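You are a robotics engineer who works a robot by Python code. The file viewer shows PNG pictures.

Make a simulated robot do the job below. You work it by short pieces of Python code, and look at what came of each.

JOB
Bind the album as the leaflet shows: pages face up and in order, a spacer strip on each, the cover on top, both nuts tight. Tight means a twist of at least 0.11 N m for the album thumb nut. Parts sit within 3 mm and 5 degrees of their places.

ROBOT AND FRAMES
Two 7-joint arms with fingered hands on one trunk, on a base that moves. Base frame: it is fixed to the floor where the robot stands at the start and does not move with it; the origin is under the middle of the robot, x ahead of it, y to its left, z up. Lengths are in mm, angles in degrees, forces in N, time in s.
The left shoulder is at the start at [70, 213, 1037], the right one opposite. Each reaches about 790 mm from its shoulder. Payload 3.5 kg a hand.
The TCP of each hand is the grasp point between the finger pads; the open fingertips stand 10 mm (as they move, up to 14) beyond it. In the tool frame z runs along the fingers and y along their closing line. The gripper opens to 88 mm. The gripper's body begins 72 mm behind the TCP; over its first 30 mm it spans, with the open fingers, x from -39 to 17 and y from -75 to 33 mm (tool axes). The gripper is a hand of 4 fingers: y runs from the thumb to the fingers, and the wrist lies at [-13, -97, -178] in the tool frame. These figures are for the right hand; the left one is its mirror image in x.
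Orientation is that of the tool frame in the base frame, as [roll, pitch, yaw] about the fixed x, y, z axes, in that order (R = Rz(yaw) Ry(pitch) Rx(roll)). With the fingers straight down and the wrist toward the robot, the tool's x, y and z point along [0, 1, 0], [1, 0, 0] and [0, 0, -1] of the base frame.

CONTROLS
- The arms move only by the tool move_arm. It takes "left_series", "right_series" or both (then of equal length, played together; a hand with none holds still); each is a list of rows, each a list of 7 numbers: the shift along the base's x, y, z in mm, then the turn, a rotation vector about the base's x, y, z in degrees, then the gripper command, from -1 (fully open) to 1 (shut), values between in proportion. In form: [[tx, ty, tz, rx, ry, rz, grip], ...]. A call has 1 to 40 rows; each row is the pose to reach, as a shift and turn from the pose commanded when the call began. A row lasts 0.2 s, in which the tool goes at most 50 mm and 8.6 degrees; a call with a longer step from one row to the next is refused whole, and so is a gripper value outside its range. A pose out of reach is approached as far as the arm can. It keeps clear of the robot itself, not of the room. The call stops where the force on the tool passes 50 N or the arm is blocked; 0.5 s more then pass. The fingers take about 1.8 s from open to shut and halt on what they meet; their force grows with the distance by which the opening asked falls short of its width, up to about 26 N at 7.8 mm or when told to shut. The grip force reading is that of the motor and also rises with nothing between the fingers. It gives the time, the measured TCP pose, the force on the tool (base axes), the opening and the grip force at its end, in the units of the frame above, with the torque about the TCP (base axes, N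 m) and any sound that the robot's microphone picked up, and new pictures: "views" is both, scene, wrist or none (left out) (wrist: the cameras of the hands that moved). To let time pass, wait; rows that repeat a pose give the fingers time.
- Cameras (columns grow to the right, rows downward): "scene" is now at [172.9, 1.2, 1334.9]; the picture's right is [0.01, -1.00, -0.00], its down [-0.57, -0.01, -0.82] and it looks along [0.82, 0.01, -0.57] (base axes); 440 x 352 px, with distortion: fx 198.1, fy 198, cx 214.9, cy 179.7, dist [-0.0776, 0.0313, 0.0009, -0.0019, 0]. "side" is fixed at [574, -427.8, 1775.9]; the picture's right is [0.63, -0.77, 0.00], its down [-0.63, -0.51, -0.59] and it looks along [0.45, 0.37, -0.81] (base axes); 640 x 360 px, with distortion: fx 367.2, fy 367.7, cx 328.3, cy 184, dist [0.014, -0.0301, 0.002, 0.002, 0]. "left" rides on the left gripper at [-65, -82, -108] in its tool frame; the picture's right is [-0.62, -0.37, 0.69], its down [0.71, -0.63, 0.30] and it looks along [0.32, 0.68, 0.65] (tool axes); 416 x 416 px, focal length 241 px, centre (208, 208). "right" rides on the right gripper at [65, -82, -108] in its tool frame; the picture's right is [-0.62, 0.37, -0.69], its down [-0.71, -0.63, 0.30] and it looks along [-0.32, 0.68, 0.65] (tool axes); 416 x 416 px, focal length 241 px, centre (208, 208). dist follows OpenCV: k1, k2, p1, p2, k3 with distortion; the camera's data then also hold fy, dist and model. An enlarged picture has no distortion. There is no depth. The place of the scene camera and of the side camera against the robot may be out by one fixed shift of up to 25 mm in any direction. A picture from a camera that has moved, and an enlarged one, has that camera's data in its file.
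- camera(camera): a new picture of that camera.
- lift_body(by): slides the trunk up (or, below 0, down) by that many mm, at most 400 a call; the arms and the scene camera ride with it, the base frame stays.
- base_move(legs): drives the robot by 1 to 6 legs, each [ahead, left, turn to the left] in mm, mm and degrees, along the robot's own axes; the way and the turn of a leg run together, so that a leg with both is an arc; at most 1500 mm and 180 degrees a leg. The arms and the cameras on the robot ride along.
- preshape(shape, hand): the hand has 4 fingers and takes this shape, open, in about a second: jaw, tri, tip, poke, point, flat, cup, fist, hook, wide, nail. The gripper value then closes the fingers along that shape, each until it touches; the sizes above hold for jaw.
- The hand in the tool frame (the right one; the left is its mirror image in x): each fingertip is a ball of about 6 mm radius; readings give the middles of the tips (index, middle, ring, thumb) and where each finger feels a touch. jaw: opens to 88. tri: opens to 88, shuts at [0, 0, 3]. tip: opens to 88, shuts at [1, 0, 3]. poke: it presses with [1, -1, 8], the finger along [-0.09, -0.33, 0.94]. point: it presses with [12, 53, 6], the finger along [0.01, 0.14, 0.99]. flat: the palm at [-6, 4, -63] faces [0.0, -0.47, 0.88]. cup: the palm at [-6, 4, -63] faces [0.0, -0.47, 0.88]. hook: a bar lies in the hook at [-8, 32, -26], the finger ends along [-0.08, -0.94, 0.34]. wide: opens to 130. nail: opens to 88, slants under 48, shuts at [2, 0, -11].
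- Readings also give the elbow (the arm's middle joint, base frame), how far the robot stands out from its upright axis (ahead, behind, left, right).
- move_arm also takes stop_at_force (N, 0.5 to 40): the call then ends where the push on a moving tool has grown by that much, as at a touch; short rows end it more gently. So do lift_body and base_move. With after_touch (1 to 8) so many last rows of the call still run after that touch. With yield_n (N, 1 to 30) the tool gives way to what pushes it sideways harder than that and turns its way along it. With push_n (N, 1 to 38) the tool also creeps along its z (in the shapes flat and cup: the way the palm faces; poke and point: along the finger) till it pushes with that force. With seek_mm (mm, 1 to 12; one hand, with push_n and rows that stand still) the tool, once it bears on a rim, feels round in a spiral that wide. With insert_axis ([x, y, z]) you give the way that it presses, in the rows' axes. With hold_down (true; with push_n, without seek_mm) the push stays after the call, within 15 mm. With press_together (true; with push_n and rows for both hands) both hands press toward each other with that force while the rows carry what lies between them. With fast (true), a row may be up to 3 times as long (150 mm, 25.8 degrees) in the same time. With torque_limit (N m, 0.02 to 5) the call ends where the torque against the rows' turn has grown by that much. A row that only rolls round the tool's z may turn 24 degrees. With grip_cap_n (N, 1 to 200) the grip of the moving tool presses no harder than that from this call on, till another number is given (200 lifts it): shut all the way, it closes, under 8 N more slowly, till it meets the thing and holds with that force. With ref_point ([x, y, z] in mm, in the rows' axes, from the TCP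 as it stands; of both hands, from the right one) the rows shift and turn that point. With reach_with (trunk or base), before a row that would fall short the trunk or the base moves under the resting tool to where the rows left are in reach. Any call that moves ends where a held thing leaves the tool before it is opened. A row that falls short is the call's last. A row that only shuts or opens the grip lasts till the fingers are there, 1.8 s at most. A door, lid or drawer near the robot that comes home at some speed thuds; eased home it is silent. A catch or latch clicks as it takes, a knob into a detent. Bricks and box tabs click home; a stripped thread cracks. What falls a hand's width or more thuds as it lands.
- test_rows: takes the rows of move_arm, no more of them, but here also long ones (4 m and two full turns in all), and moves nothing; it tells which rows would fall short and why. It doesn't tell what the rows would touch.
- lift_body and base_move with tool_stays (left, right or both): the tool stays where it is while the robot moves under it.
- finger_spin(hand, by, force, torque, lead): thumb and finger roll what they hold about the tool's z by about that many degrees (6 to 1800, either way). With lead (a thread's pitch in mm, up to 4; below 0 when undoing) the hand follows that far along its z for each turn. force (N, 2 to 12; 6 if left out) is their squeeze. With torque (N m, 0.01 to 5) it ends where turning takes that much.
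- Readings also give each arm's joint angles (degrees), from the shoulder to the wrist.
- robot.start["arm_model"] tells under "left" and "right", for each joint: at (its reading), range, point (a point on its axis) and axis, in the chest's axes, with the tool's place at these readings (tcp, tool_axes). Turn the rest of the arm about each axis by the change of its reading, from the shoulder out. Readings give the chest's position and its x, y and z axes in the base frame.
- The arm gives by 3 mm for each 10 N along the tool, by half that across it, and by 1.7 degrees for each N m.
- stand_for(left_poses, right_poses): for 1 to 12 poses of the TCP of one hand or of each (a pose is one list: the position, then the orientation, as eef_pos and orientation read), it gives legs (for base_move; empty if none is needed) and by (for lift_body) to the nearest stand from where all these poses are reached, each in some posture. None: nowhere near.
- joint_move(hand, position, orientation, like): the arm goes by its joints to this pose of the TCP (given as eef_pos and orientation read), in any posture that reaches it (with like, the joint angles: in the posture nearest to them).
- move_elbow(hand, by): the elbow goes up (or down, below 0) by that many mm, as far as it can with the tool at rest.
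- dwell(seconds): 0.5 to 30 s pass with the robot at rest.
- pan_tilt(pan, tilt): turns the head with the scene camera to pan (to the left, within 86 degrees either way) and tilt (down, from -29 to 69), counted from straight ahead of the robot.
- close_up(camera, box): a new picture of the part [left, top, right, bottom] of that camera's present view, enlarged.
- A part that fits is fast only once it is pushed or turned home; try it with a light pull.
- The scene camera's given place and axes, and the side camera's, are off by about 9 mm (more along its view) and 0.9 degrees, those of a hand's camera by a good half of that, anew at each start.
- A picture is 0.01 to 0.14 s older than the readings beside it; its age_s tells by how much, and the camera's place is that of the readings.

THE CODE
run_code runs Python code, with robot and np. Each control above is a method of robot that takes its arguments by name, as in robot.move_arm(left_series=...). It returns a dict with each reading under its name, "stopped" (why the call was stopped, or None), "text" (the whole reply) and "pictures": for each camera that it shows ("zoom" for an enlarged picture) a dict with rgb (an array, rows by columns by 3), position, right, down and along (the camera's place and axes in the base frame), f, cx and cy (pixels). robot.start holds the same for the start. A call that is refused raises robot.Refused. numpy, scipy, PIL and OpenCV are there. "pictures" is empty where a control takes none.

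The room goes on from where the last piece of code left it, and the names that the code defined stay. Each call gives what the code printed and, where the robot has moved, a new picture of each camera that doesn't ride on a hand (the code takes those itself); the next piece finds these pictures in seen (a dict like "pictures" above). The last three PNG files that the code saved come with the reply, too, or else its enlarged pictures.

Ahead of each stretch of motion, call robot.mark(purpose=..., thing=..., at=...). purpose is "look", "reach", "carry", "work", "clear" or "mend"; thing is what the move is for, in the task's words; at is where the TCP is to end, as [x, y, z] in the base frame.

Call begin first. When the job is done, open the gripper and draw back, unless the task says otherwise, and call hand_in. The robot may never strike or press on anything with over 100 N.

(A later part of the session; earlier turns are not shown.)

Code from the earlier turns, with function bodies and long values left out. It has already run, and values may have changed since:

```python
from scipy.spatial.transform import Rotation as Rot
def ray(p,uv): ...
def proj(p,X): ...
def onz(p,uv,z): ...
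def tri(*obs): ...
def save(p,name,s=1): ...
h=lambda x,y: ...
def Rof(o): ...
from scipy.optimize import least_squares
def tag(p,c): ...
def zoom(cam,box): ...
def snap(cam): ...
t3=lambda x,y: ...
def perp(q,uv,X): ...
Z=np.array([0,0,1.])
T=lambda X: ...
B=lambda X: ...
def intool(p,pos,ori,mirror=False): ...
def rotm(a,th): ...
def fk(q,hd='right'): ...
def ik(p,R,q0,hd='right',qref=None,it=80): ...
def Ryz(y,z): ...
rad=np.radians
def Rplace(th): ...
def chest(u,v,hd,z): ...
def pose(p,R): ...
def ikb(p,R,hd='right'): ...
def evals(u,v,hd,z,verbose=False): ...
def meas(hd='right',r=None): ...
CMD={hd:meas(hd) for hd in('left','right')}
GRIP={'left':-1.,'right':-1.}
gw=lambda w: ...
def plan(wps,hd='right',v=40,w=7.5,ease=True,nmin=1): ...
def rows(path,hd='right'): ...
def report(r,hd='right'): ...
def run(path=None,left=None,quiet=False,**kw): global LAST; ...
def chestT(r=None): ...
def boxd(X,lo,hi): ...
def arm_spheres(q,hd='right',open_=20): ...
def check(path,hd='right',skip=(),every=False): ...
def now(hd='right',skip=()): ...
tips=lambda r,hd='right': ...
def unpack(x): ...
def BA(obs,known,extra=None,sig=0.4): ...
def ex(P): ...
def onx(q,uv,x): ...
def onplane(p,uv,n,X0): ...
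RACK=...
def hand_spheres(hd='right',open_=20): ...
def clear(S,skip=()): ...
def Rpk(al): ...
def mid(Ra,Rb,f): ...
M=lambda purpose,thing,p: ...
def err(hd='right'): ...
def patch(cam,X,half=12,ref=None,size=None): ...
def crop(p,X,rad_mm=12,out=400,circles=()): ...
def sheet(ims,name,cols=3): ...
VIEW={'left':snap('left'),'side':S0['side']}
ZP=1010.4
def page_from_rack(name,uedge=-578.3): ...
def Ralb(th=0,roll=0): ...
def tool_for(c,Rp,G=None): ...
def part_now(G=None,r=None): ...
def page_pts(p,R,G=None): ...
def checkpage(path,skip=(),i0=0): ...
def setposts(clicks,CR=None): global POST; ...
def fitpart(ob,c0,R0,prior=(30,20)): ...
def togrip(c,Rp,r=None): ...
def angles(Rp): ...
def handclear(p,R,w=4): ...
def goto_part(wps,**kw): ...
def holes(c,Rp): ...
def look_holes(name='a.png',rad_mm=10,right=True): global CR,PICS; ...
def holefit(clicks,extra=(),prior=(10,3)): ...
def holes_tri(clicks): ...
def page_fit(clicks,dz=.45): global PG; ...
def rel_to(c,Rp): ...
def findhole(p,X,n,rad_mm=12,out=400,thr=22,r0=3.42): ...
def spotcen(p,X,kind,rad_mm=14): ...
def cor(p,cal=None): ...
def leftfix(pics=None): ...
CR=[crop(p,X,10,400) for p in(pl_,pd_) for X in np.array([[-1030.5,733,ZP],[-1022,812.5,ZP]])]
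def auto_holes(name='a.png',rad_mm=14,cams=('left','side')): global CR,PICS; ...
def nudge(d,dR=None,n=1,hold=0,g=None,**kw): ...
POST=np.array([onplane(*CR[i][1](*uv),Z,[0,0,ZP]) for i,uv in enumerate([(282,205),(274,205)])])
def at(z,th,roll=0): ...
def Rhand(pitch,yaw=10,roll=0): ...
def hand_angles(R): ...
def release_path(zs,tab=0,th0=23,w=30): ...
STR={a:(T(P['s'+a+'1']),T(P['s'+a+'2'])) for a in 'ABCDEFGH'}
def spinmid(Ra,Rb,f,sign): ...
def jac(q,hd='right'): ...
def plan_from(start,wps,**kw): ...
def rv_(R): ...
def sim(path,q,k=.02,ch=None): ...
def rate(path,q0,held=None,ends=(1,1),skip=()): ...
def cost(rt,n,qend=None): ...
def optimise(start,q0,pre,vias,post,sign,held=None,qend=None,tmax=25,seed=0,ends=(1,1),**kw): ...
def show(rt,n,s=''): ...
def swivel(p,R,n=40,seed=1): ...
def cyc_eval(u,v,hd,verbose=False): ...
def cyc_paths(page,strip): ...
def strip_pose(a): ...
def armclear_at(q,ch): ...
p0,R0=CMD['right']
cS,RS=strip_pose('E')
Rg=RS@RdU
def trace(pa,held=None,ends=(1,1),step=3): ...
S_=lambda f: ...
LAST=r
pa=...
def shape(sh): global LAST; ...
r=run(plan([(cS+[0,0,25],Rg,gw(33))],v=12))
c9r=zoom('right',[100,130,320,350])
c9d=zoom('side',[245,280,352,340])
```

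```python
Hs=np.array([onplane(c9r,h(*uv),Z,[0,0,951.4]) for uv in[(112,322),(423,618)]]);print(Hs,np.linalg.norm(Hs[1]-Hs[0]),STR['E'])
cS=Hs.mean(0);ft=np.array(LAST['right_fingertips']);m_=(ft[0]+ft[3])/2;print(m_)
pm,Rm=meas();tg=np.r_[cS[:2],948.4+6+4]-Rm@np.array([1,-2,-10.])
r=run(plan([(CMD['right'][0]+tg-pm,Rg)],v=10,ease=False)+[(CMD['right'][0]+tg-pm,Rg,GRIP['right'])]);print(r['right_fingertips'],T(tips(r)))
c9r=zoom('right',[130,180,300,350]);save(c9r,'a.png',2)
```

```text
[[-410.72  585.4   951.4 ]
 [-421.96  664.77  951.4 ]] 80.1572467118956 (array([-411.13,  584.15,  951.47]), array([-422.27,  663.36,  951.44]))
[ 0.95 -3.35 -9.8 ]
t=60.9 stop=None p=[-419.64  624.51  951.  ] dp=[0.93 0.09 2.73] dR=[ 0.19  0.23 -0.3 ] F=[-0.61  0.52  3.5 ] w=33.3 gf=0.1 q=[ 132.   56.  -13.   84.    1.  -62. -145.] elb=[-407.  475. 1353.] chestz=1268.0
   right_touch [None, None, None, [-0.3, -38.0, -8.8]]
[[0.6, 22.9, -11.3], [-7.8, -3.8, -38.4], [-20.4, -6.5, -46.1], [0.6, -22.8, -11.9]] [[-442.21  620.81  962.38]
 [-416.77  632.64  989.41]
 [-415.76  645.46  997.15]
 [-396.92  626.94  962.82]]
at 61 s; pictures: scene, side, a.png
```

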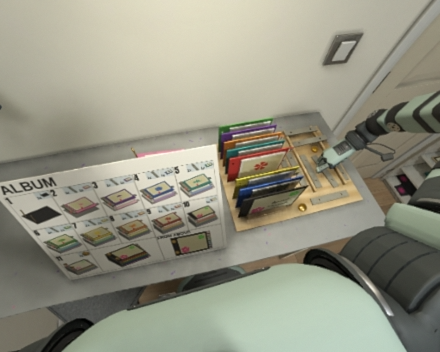

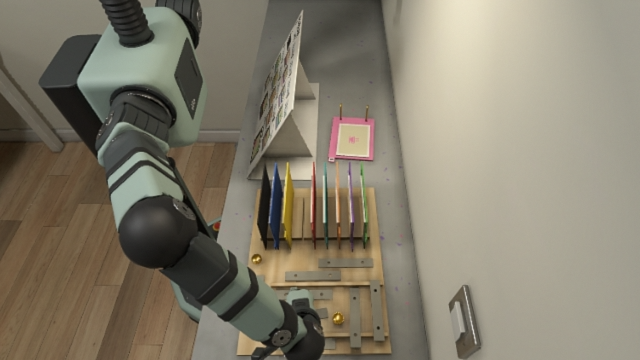

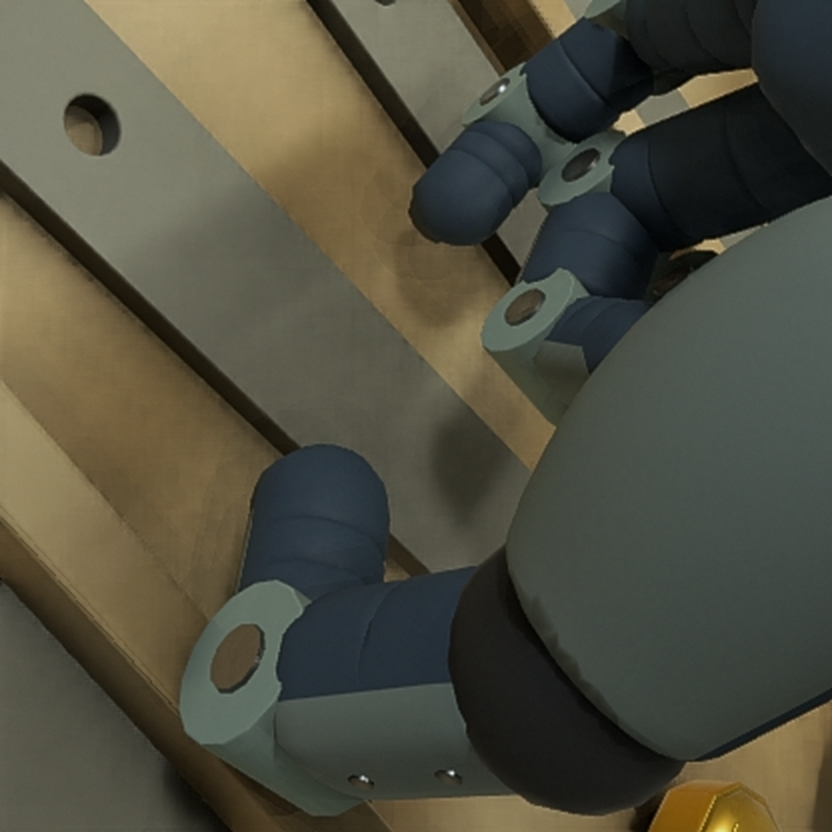

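```python
M('mend','spacer strip',np.r_[cS[:2],958])
r=run(plan([(np.r_[cS[:2],985],Rg)],v=18,ease=False))
r=shape('tri')
r=run([(CMD['right'][0],Rg,gw(32))]);print(r['right_fingertips'])
c9r=zoom('right',[100,150,300,350]);save(c9r,'a.png',2)
```

```text
t=61.9 stop=None p=[-415.34  624.02  987.8 ] dp=[ 1.   -1.06  2.8 ] dR=[ 0.15  0.53 -0.2 ] F=[-0.68  0.44  0.9 ] w=33.1 gf=0.0 q=[ 140.   54.  -19.   86.    2.  -65. -144.] elb=[-411.  461. 1376.] chestz=1267.0
tri 80.4 [[6.1, 48.2, 3.3], [-6.9, 46.0, 4.0], [-20.4, -6.5, -46.1], [1.2, -50.1, 0.8]]
t=64.7 stop=None p=[-415.01  624.26  987.5 ] dp=[ 1.33 -0.82  2.5 ] dR=[ 0.15  0.53 -0.2 ] F=[ 0.46  0.39 -0.1 ] w=30.2 gf=0.0 q=[ 140.   54.  -19.   86.    2.  -65. -144.] elb=[-413.  462. 1377.] chestz=1267.0
   left_mean force [-0.08, 0.0, 0.06]
   right_mean force [-0.07, -0.04, 0.01]
[[7.9, 22.2, 3.9], [-6.7, 22.3, 2.5], [-20.4, -6.5, -46.1], [-0.2, -22.5, 3.4]]
at 65 s; pictures: scene, side, a.png
```

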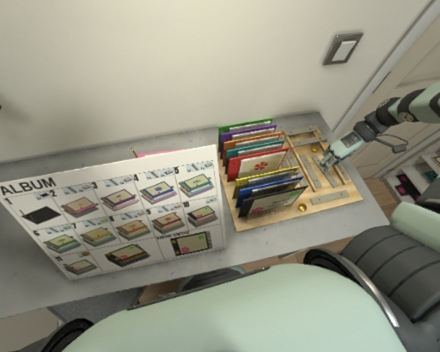

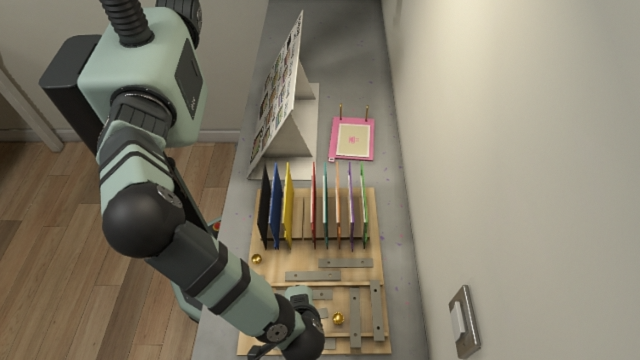

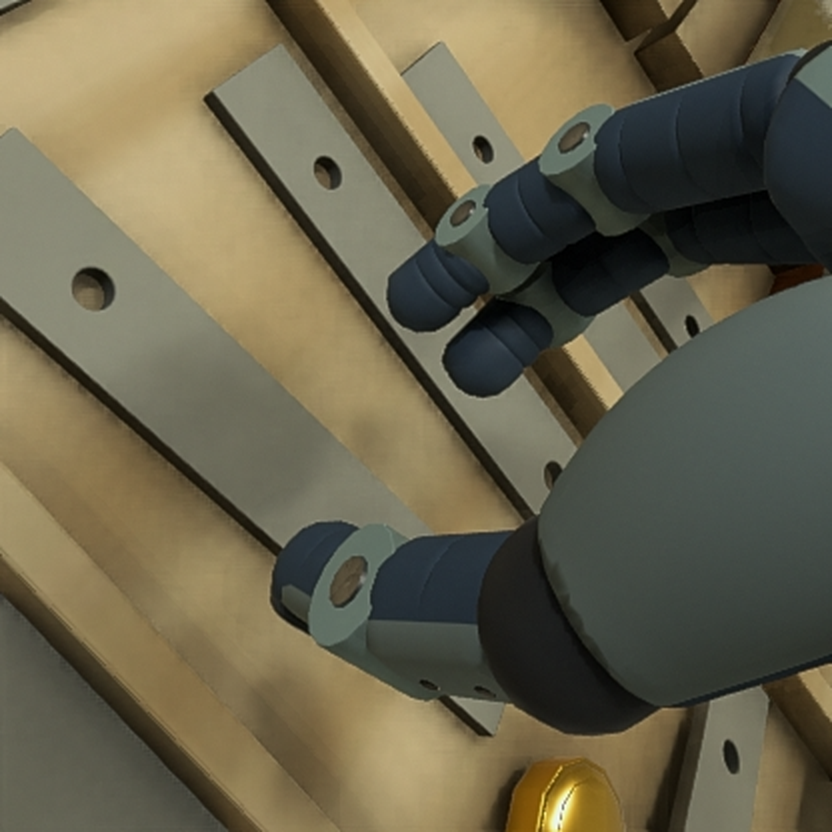

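```python
M('reach','spacer strip',np.r_[cS[:2],958])
e=err();r=run(plan([(np.r_[cS[:2],960.5]-e,Rg)],v=12,ease=False))
r=run([CMD['right']+(GRIP['right'],)]*2,push_n=3);print(r['text'].split('right_eef_pos')[0][:300]);print(T(tips(r)))
r=run([CMD['right']+(1.,)],push_n=3,grip_cap_n=8);print(r['right_fingertips'])
a=zoom('right',[100,150,300,350]);save(a,'a.png',2)
M('carry','spacer strip',POST.mean(0))
r=nudge([0,0,12],n=2,hold=1);print(r['right_fingertips'])
c10=zoom('right',[100,150,300,350]);save(c10,'b.png',2)
```

```text
t=65.6 stop=None p=[-416.43  626.77  959.5 ] dp=[1.25 0.86 1.5 ] dR=[ 0.05  0.51 -0.2 ] F=[-0.11 -0.43 -1.2 ] w=30.0 gf=0.2 q=[ 133.   56.  -15.   83.    0.  -63. -144.] elb=[-410.  473. 1355.] chestz=1267.0
t=66.5 stop=None p=[-416.75  626.39  959.2 ] dp=[0. 0. 0.] dR=[0. 0. 0.] F=[1.04 0.3  1.1 ] w=30.6 gf=0.1 q=[ 133.   55.  -15.   83.    0.  -63. -144.] elb=[-411.  474. 1360.] chestz=1267.0
   left_mean force [0.08, 0.16, 0.2]
   right_mean force [0.21, -0.09, 1.11]
   right_touch [None, None, None, [3.3, -25.4, 9.6]]
time: 66.5
left_eef_pos: [1348.8, 228.1, 1288.8]
left_orientation: [-162.2, 4.5, 38.6]
left_wrist_force: [0.3, 0.1, 0.5]
left_mean force: [0.08, 0.16, 0.2]
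left_ft_torque: [-0.01, 0.06, 0.0]
left_gripper_width: 87.5
left_finger_force: 0.0
left_shape: jaw
left_fingertips: [[-5.5, 48.8, 1.8], [9.3, 50
[[-437.7   615.55  955.43]
 [-439.77  630.    956.88]
 [-412.74  647.36 1005.32]
 [-394.51  629.65  955.64]]
t=68.0 stop=None p=[-416.22  627.64  959.8 ] dp=[0. 0. 0.] dR=[0. 0. 0.] F=[-0.29  0.12  5.5 ] w=13.8 gf=5.9 q=[ 133.   55.  -15.   83.   -0.  -63. -144.] elb=[-409.  472. 1361.] chestz=1267.0
   right_touch [[6.9, 8.1, 6.7], [-4.9, 7.9, 7.6], None, [-0.6, -12.3, 8.0]]
[[6.6, 9.4, 4.1], [-7.2, 10.5, 3.0], [-20.8, -6.9, -49.4], [0.3, -13.6, 1.8]]
t=69.1 stop=None p=[-417.37  626.12  968.8 ] dp=[-1.15 -1.52 -3.  ] dR=[-0.1  -0.01  0.  ] F=[-0.13 -0.15 -0.6 ] w=10.9 gf=8.0 q=[ 136.   55.  -16.   84.    0.  -63. -144.] elb=[-411.  468. 1367.] chestz=1267.0
   right_touch [[9.7, 6.7, 9.5], [-7.7, 8.7, 8.1], None, [-4.4, -12.8, 9.0]]
[[7.2, 8.9, 3.5], [-7.0, 10.3, 2.6], [-20.9, -4.1, -55.6], [0.3, -13.6, 1.8]]
at 69 s; pictures: scene, side, a.png, b.png
```

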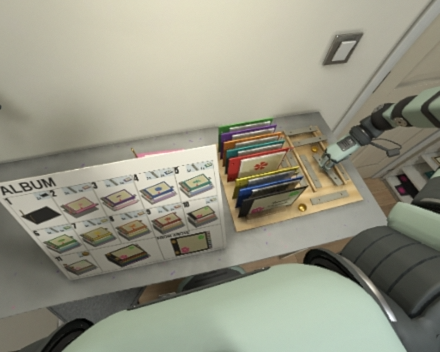

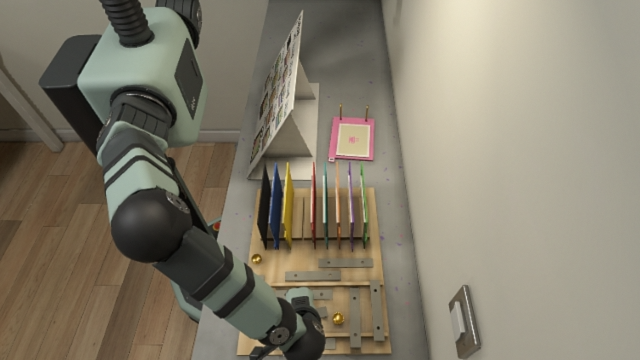

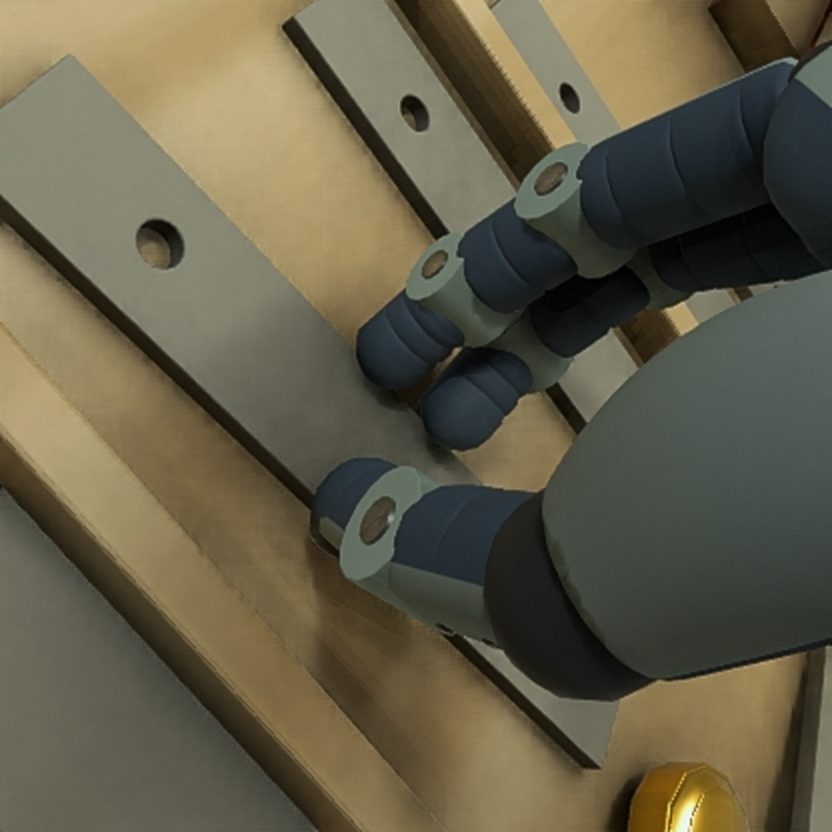

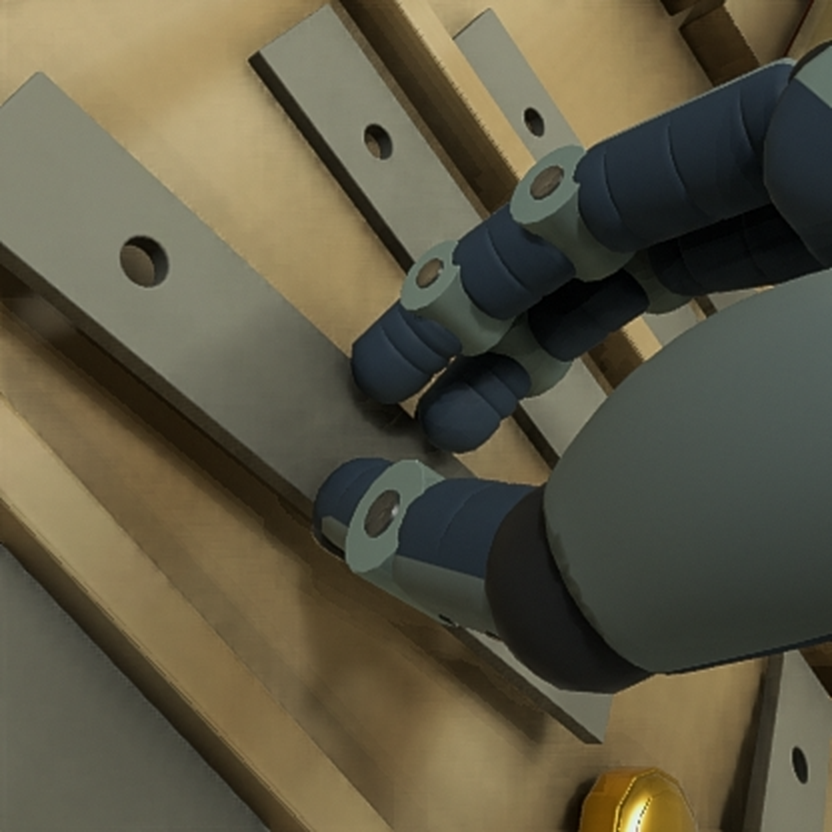

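```python
r=robot.dwell(seconds=1.0);LAST=r;report(r);print(r['right_fingertips'])
c11=zoom('right',[100,150,300,350]);save(c11,'b.png',2)
a=snap('right');save(a,'a.png',2)
a=zoom('scene',[285,120,365,200]);save(a,'c.png',2)
```

```text
t=70.1 stop=None p=[-417.5   625.97  968.9 ] dp=[-1.28 -1.67 -2.9 ] dR=[0. 0. 0.] F=[0.26 0.31 0.1 ] w=11.3 gf=8.0 q=[ 136.   55.  -16.   84.    0.  -63. -144.] elb=[-411.  468. 1367.] chestz=1267.0
   left_mean force [-0.15, 0.06, -0.03]
   right_mean force [0.05, 0.02, -0.16]
   right_touch [[10.3, 7.3, 8.9], [-9.2, 9.5, 8.6], None, [-4.0, -13.6, 7.3]]
[[7.2, 8.9, 3.5], [-7.0, 10.3, 2.6], [-20.9, -4.1, -55.6], [0.3, -13.6, 1.8]]
at 70 s; pictures: scene, side, b.png, a.png, c.png
```

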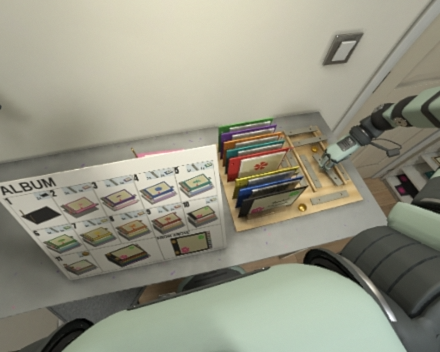

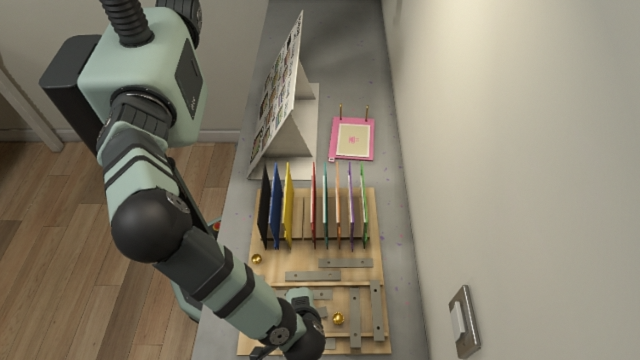

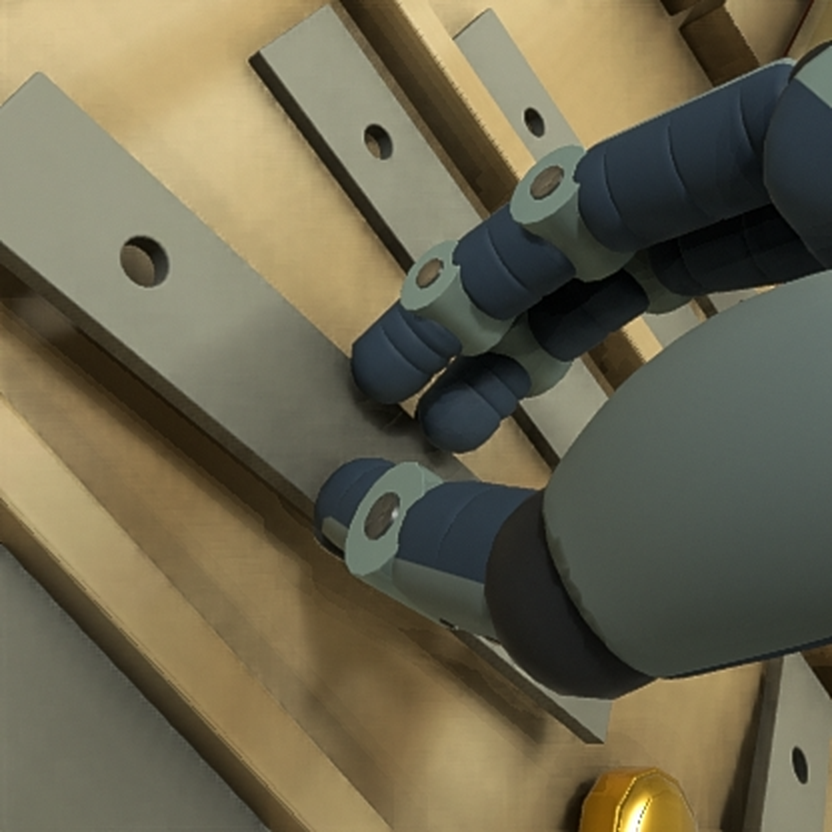

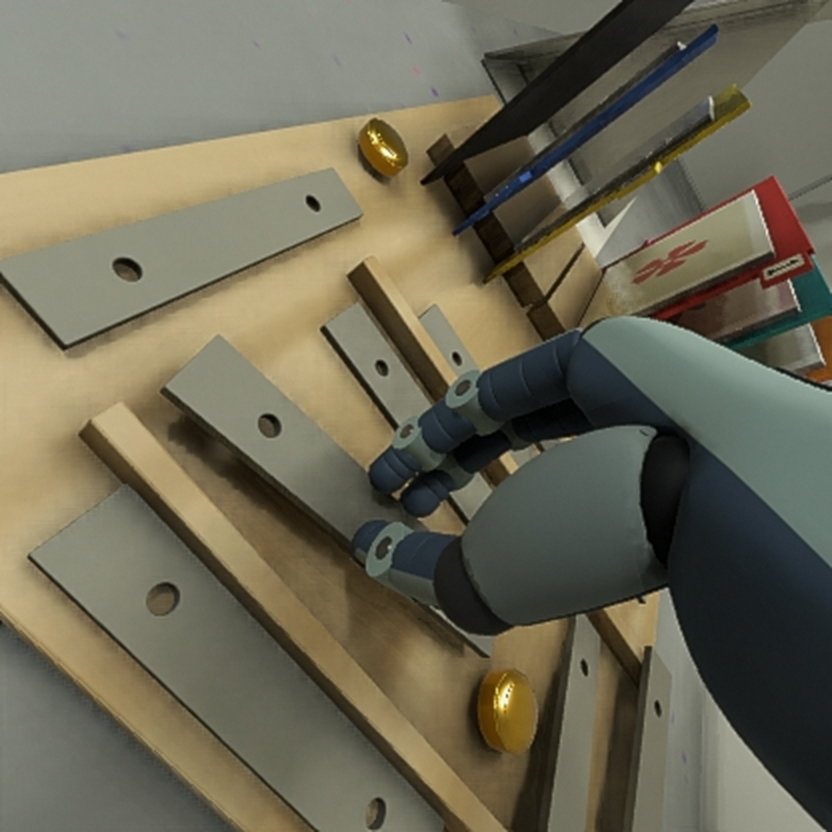

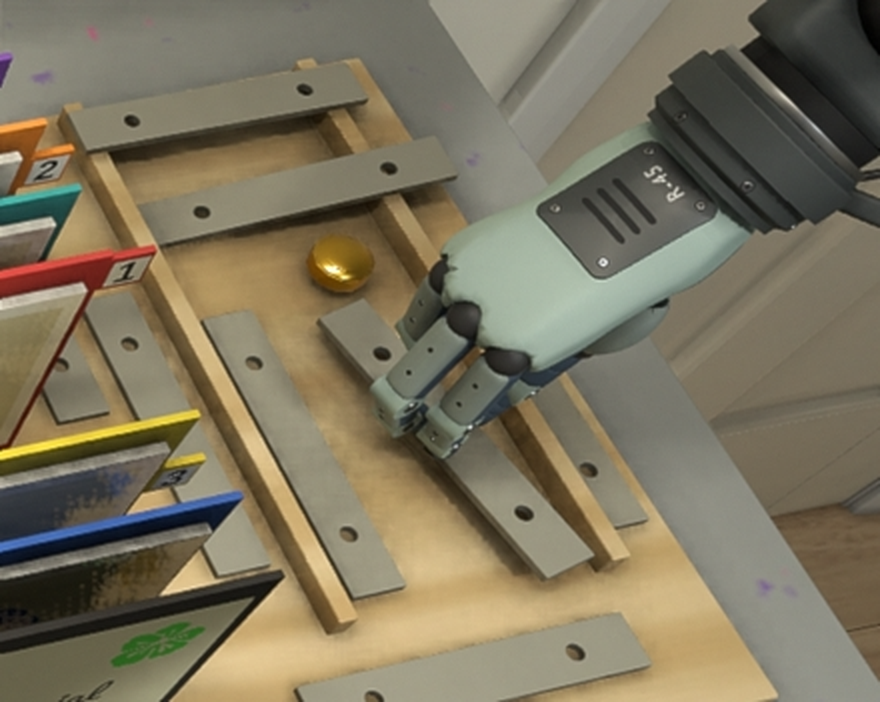

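```python
cr=snap('right');cs=zoom('scene',[285,120,365,200])
ob=[(cr,h(220,335),(-11,-65,0)),(cr,h(162,390),(11,-65,0)),(cr,h(269,425),(0,-40,0)),(c11,h(602,742),(11,65,-3),.6),(cs,h(523,513),(0,-40,0),.6),(cs,h(382,353),(0,40,0),.6),(cs,h(543,577),(-11,-65,0),.6),(cs,h(592,555),(11,-65,0),.6),(cs,h(318,321),(-11,65,0),.6),(cs,h(363,298),(11,65,0),.6)]
pm,Rm=meas();c,Rp=fitpart(ob,pm+[2,0,-8],RS);PG=togrip(c,Rp);print(PG,Rot.from_matrix(RS.T@Rp).as_euler('xyz',degrees=True))
def findposts(name='a.png',half=16):
    """post tips from the left camera, by the gold shaft's end"""
    global CR
    p=patch('left',POST.mean(0));p['fix']=leftfix();d=patch('side',POST.mean(0))
    CR=[crop(q,X,half,400,[(X,Z,1.5,(0,255,255))]) for q in(p,d) for X in POST];sheet([c_[0] for c_ in CR],name,2)
findposts(half=10)
```

```text
fit res [0.6 0.5 0.2 1.4 0.6 0.5 0.5 0.3 1.9 0.8]
(array([ 2.07, -4.31,  8.93]), array([[-0.07, -1.  , -0.  ],
       [-1.  ,  0.07,  0.03],
       [-0.03,  0.  , -1.  ]])) [ 0.05 -1.34  3.94]
at 70 s; pictures: a.png
```

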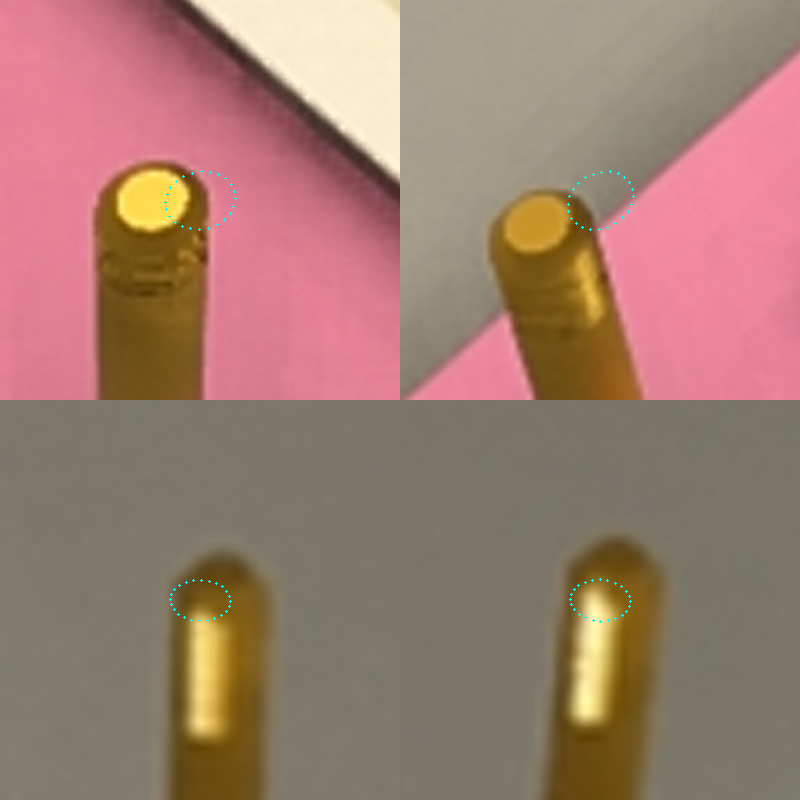

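```python
setposts([(153,200),(135,222),(222,172),(218,160)])
def strip_spheres(G=None):
    G=G or PG;return np.array([np.r_[G[0]+G[1]@[x,y,-1.5],2] for x in(-11,11) for y in np.linspace(-65,65,7)])
pc=POST.mean(0);end=tool_for(pc+[0,0,11],Ralb());p0,R0=CMD['right']
pa=plan([(p0+[0,3,45],R0),([-490,690,1100],mid(R0,end[1],.4)),([-660,765,1122],mid(R0,end[1],.8)),([-860,775,1108],end[1]),(end[0]+[22,0,35],end[1]),end],v=38);trace(pa,strip_spheres())
```

```text
[-1029.49   736.24  1010.4 ] [-1029.63   735.93  1011.03] [0.2, 0.2]
[-1021.44   816.28  1010.4 ] [-1021.52   815.85  1010.79] [0.3, 0.3]
[[-1029.49   736.24  1010.4 ]
 [-1021.44   816.28  1010.4 ]] 80.44172498729677
 22 rows; margin 14.0 err 0 step 6 {'wall': 71, 'leaf': 56, 'rib': 68, 'rack': 24, 'board': 48, 'table': 73, 'switch': 127} end q [110.  -9.  44.  66.   5. -26. -64.]
    [-416.  628.  991.] [ 140.   53.  -18.   85.    1.  -66. -143.]
    [-457.  667. 1082.] [ 152.   48.  -15.   89.    4.  -69. -130.]
    [-545.  723. 1112.] [ 148.   45.    2.   91.    5.  -62. -112.]
    [-651.  764. 1122.] [139.  39.  19.  93.   5. -51. -96.]
    [-759.  771. 1118.] [134.  29.  30.  95.   4. -39. -83.]
    [-869.  775. 1107.] [127.  16.  39.  91.   4. -31. -72.]
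    [-981.  779. 1080.] [118.  -0.  45.  77.   6. -28. -65.]
    [-1029.   779.  1030.] [110.  -9.  44.  66.   5. -26. -64.]
  test: every row is in reach
at 70 s; pictures: scene, side
```

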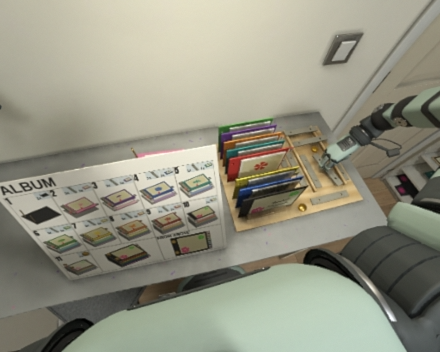

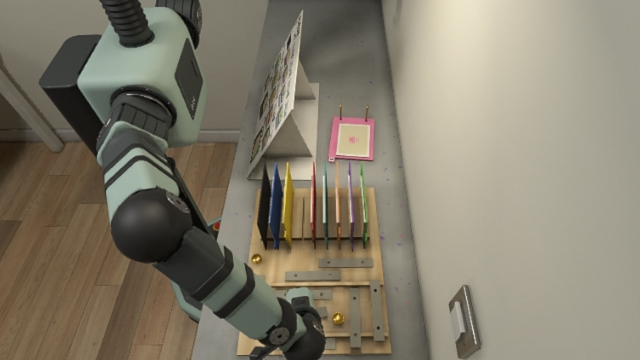

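```python
r=run(pa);now()
cl_=patch('left',pc+[0,0,8]);cl_['fix']=leftfix();save(cl_,'a.png',2);cr=zoom('right',[70,160,270,360]);save(cr,'b.png',2);cd=patch('side',pc);save(cd,'c.png',2)
```

```text
t=75.7 stop=None p=[-1028.01   777.6   1029.5 ] dp=[ 1.1  -1.39 -0.95] dR=[-0.38  0.03  0.2 ] F=[-0.56 -0.05  0.2 ] w=11.3 gf=8.0 q=[109.  -8.  46.  67.   7. -26. -66.] elb=[-723.  606. 1346.] chestz=1268.2
   right_touch [[11.0, 7.7, 9.0], [-8.8, 8.6, 9.0], None, [-4.7, -13.8, 8.3]]
  clear hand {'wall': 97, 'leaf': 69, 'rib': 60, 'rack': 178, 'board': 239, 'table': 81, 'switch': 513} arm {'wall': 100, 'leaf': 48, 'rib': 109, 'rack': 158, 'board': 249, 'table': 224, 'switch': 388}
at 76 s; pictures: scene, side, a.png, b.png, c.png
```

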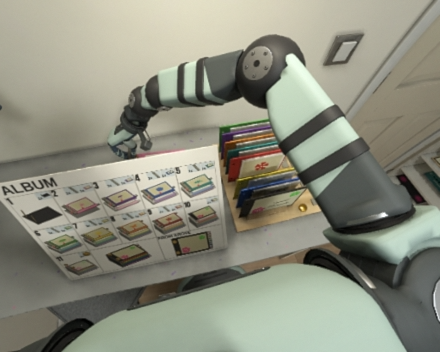

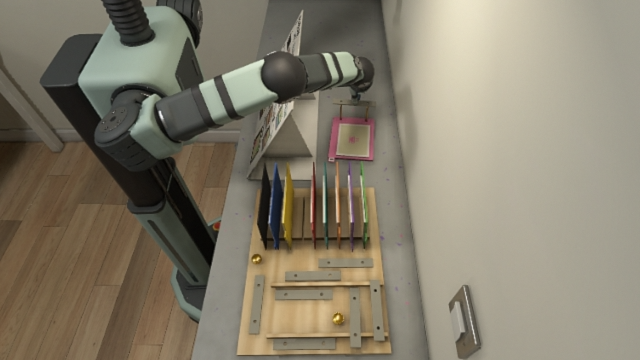

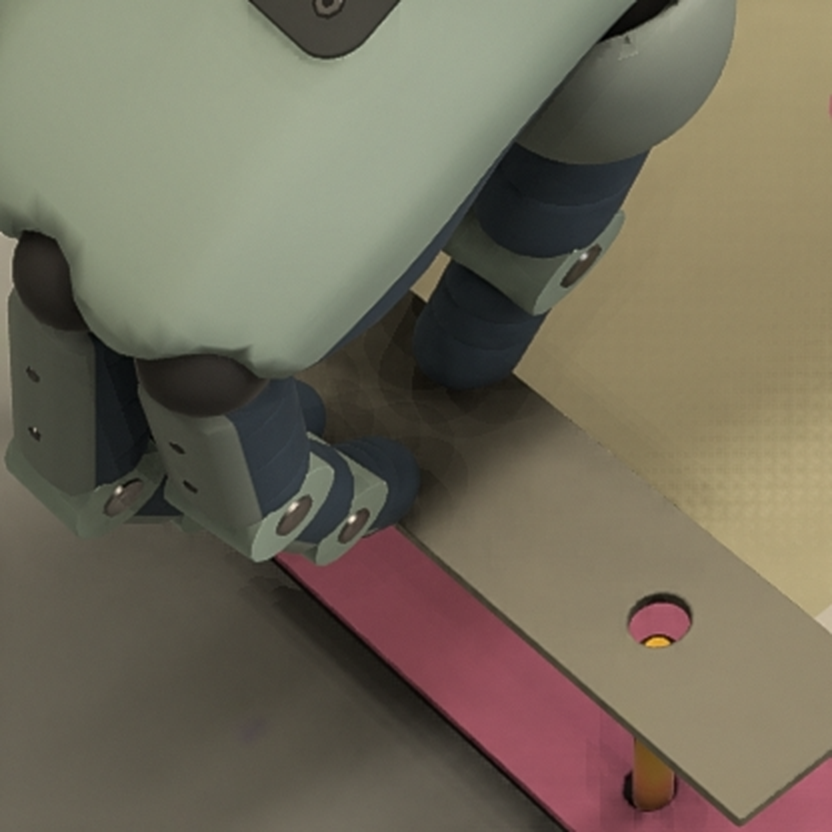

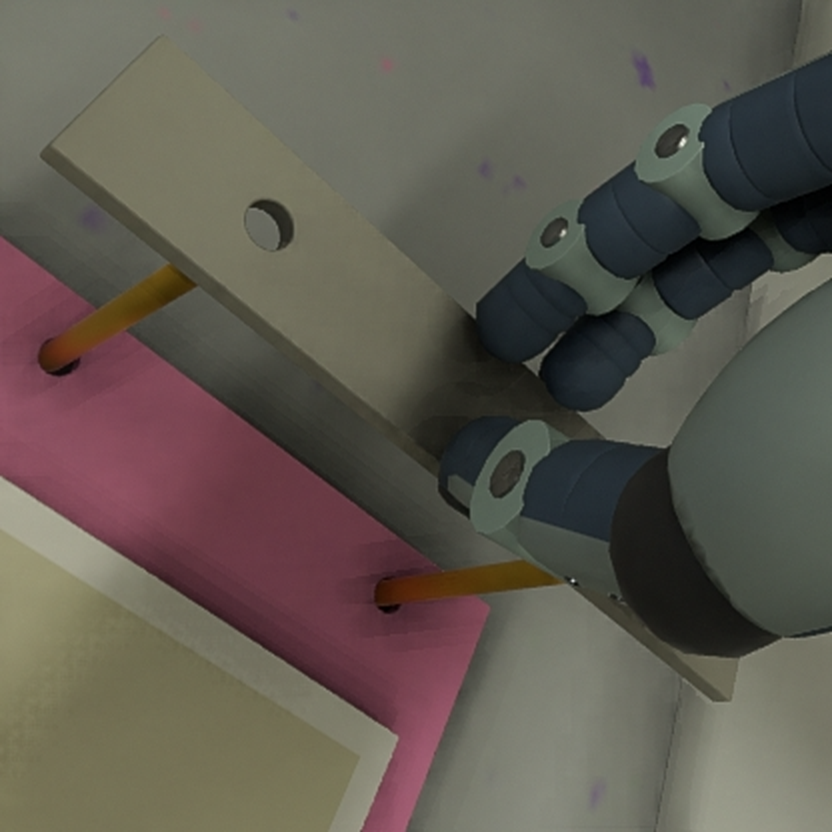

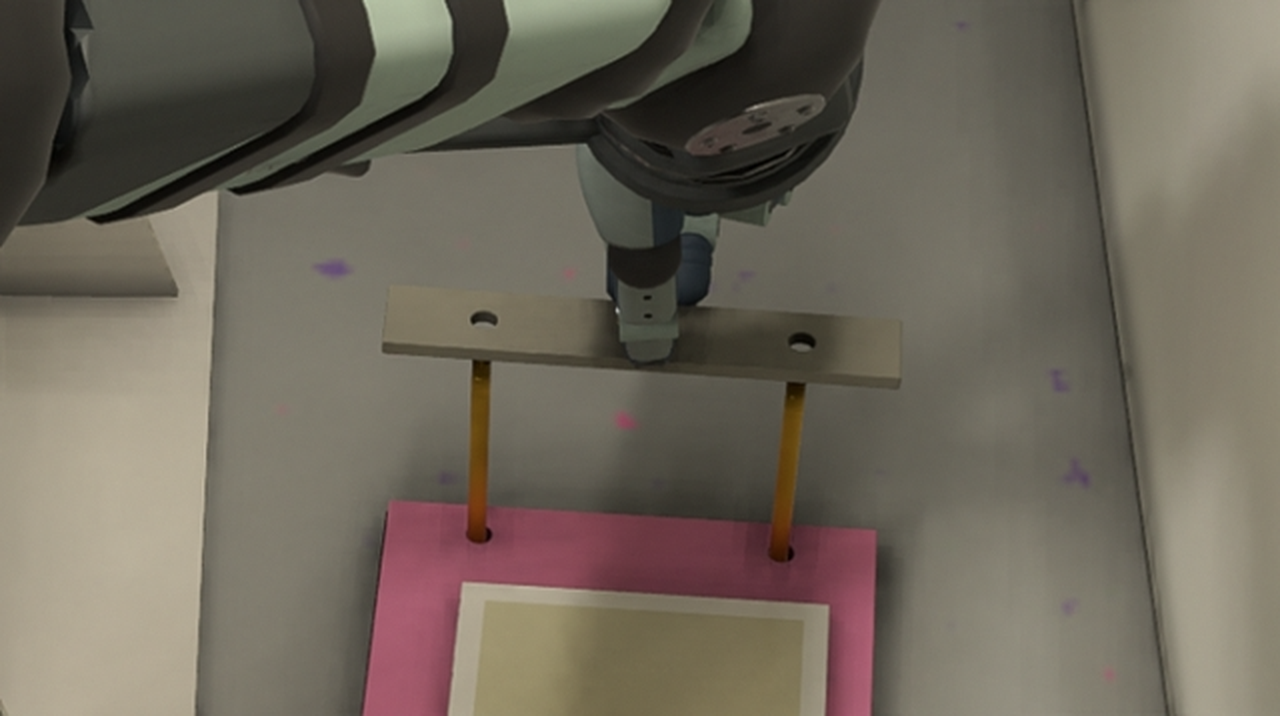

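```python
def fitpart(ob,c0,R0,prior=(30,20),lines=()):
    C={id(o[0]):cor(o[0]) for o in list(ob)+list(lines)}
    def f(x):
        R=Rot.from_rotvec(rad(x[3:])).as_matrix()@R0;c=c0+x[:3]
        res=[perp(C[id(o[0])],o[1],B(c+R@np.array(o[2],float)))/(o[3] if len(o)>3 else .3) for o in ob]
        for p,uv,a,d,sg in lines:
            o,dr=ray(C[id(p)],uv);n=np.cross(dr,B(R@np.array(d,float)));n/=np.linalg.norm(n);res.append([(B(c+R@np.array(a,float))-o)@n/sg])
        return np.concatenate(res+[x[:3]/prior[0],x[3:]/prior[1]])
    s=least_squares(f,np.zeros(6));x=s.x;n=2*len(ob)
    print('  fit res',np.round(np.linalg.norm(s.fun[:n].reshape(-1,2),axis=1)*[(o[3] if len(o)>3 else .3) for o in ob],1),np.round(s.fun[n:-6]*[l[4] for l in lines],1))
    return c0+x[:3],Rot.from_rotvec(rad(x[3:])).as_matrix()@R0
ob=[(cl_,h(660,623),(0,-40,0),.15),(cl_,h(742,819),(-11,-65,0),.4),(cd,h(484,318),(0,-40,0),.3),(cd,h(802,341),(0,40,0),.3),(cd,h(388,285),(-11,-65,0),.6),(cd,h(901,321),(-11,65,0),.6),(cd,h(383,345),(11,-65,0),.6),(cd,h(900,378),(11,65,0),.6)]
ln=[(cl_,h(402,521),(-11,0,0),(0,1,0),.3),(cl_,h(517,373),(11,0,0),(0,1,0),.3),(cl_,h(414,291),(11,0,0),(0,1,0),.3),(cl_,h(830,641),(11,0,0),(0,1,0),.3)]
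c,Rp=fitpart(ob,*part_now(),prior=(10,3),lines=ln);print(angles(Rp),(holes(c,Rp)-POST).round(1));print(PG[0]);PG=togrip(c,Rp);print(PG[0])
print('tip via hole',onplane(cl_,h(657,645),Z,[0,0,ZP])-POST[0])
```

```text
fit res [0.1 0.6 0.4 0.3 0.5 0.8 0.6 0.2] [-0.3 -0.1  0.2  0.4]
roll -0.8 tilt -1.6 yaw -0.1 [[ 0.5 -0.1 10.4]
 [ 0.5 -0.6  9.2]]
[ 2.07 -4.31  8.93]
[ 1.12 -3.51  9.2 ]
tip via hole [0.71 0.27 0.  ]
at 76 s; pictures: none, as the robot has not moved
```

```python
w1=rel_to(pc+[0.2,0,6],Ralb(-1,-.4));w2=rel_to(pc+[0.2,0,-8],Ralb(-1,-.4))
pa=plan([w1,w2],v=4.5,ease=False);r=run(pa);now()
cd=patch('side',pc);save(cd,'c.png',2)
keep=plan([rel_to(np.r_[pc[:2],962],Ralb(-1,-.4))],v=15);trace(keep,ends=(0,0),step=1)
```

```text
t=76.8 stop=None p=[-1028.2    778.15  1009.9 ] dp=[ 1.28 -1.15 -2.72] dR=[-0.43 -0.02  0.05] F=[ 0.93 -0.13  0.  ] w=11.4 gf=8.4 q=[107.  -9.  44.  66.   7. -25. -66.] elb=[-728.  608. 1334.] chestz=1268.2
   right_touch [None, [-6.5, 8.9, 8.8], None, [-4.9, -13.0, 8.4]]
  clear hand {'wall': 97, 'leaf': 78, 'rib': 57, 'rack': 170, 'board': 229, 'table': 63, 'switch': 516} arm {'wall': 101, 'leaf': 37, 'rib': 96, 'rack': 147, 'board': 236, 'table': 207, 'switch': 389}
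 5 rows; margin 12.0 err 0 step 1 {'wall': 95, 'leaf': 15, 'rib': 54, 'rack': 121, 'board': 206, 'table': 25, 'switch': 389} end q [102. -11.  41.  62.   4. -23. -67.]
    [-1030.   779.  1007.] [107. -10.  44.  65.   7. -25. -66.]
    [-1030.   779.   996.] [105. -10.  43.  64.   6. -24. -67.]
    [-1030.   779.   985.] [104. -10.  42.  63.   5. -24. -67.]
    [-1030.   779.   978.] [103. -11.  42.  62.   5. -24. -67.]
    [-1030.   779.   974.] [102. -11.  41.  62.   4. -23. -67.]
  test: every row is in reach
at 77 s; pictures: scene, side, c.png
```

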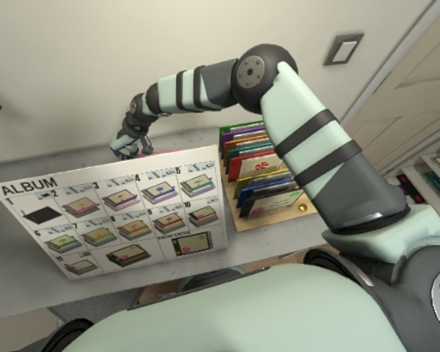

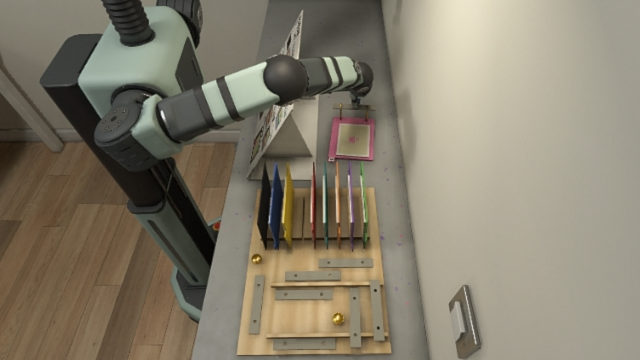

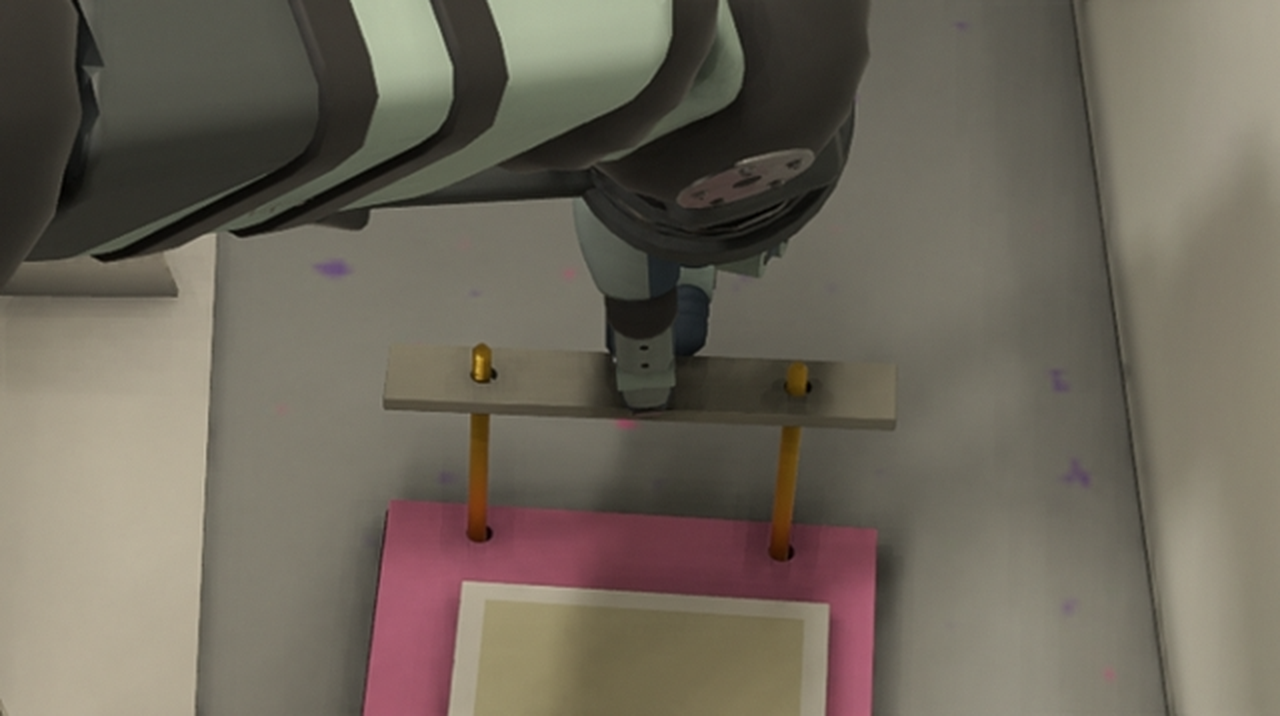

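```python
p0,R0=CMD['right']
pa=plan([(p0+[0,0,-39],R0)],v=14);r=run(pa)
M('clear','spacer strip',p0+[0,0,25])
r=run([CMD['right']+(gw(32),)]+plan([(p0+[3,0,25],R0,gw(32))],v=25,ease=False)[0:0],grip_cap_n=200)
cd=patch('side',pc+[0,0,-40]);save(cd,'c.png',2)
def to_page(name,al,z,w=14.5):
    p0,R0=CMD['right'];v=RACK[name]-1.5;Rp_=Rpk(al);g0=GRIP['right']
    return plan([(np.r_[p0[:2]+[4,0],1040],R0,g0),([-905,772,1118],mid(R0,Rp_,.1),g0),([-700,(770+v)/2+10,1135],mid(R0,Rp_,.45),g0),([-560,v+8,1112],mid(R0,Rp_,.85),g0),([-528,v,z+50],Rp_,g0),([-535,v,z+3],Rp_,g0)],v=44,w=8)
pa=to_page('purple',15,991);trace(pa,ends=(2,1))
```

```text
t=78.3 stop=None p=[-1027.81   777.82   969.8 ] dp=[ 1.66 -1.47 -3.82] dR=[-0.43 -0.02  0.35] F=[-0.43  0.11  0.1 ] w=11.4 gf=7.6 q=[102. -11.  42.  63.   5. -23. -68.] elb=[-735.  610. 1307.] chestz=1268.2
   right_touch [None, [-5.1, 9.1, 8.4], None, [-4.3, -13.3, 7.9]]
t=79.3 stop=None p=[-1027.32   777.8    969.8 ] dp=[ 2.16 -1.5  -3.82] dR=[-0.53 -0.01  0.15] F=[-1.    0.06  0.1 ] w=31.5 gf=0.0 q=[102. -10.  42.  63.   5. -23. -68.] elb=[-736.  615. 1307.] chestz=1268.2
   left_mean force [-0.39, 0.14, 0.21]
   right_mean force [0.3, -0.33, 0.23]
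 20 rows; margin 13.0 err 0 step 17 {'wall': 76, 'leaf': 54, 'rib': 79, 'rack': 9, 'board': 16, 'table': 41, 'switch': 125} end q [ 71.  70.  51.  70. -50. -43.  -6.]
    [-1029.   779.   997.] [105. -10.  43.  64.   6. -24. -66.]
    [-970.  775. 1095.] [119.   4.  46.  80.   6. -27. -62.]
    [-841.  771. 1126.] [125.  30.  42.  95.   2. -30. -61.]
    [-713.  769. 1135.] [126.  53.  37.  96.   0. -40. -56.]
    [-624.  763. 1130.] [123.  69.  37.  92.  -2. -47. -46.]
    [-557.  755. 1110.] [114.  80.  40.  88. -10. -49. -30.]
    [-531.  747. 1009.] [ 76.  72.  49.  73. -47. -44.  -7.]
  test: every row is in reach
at 79 s; pictures: scene, side, c.png
```

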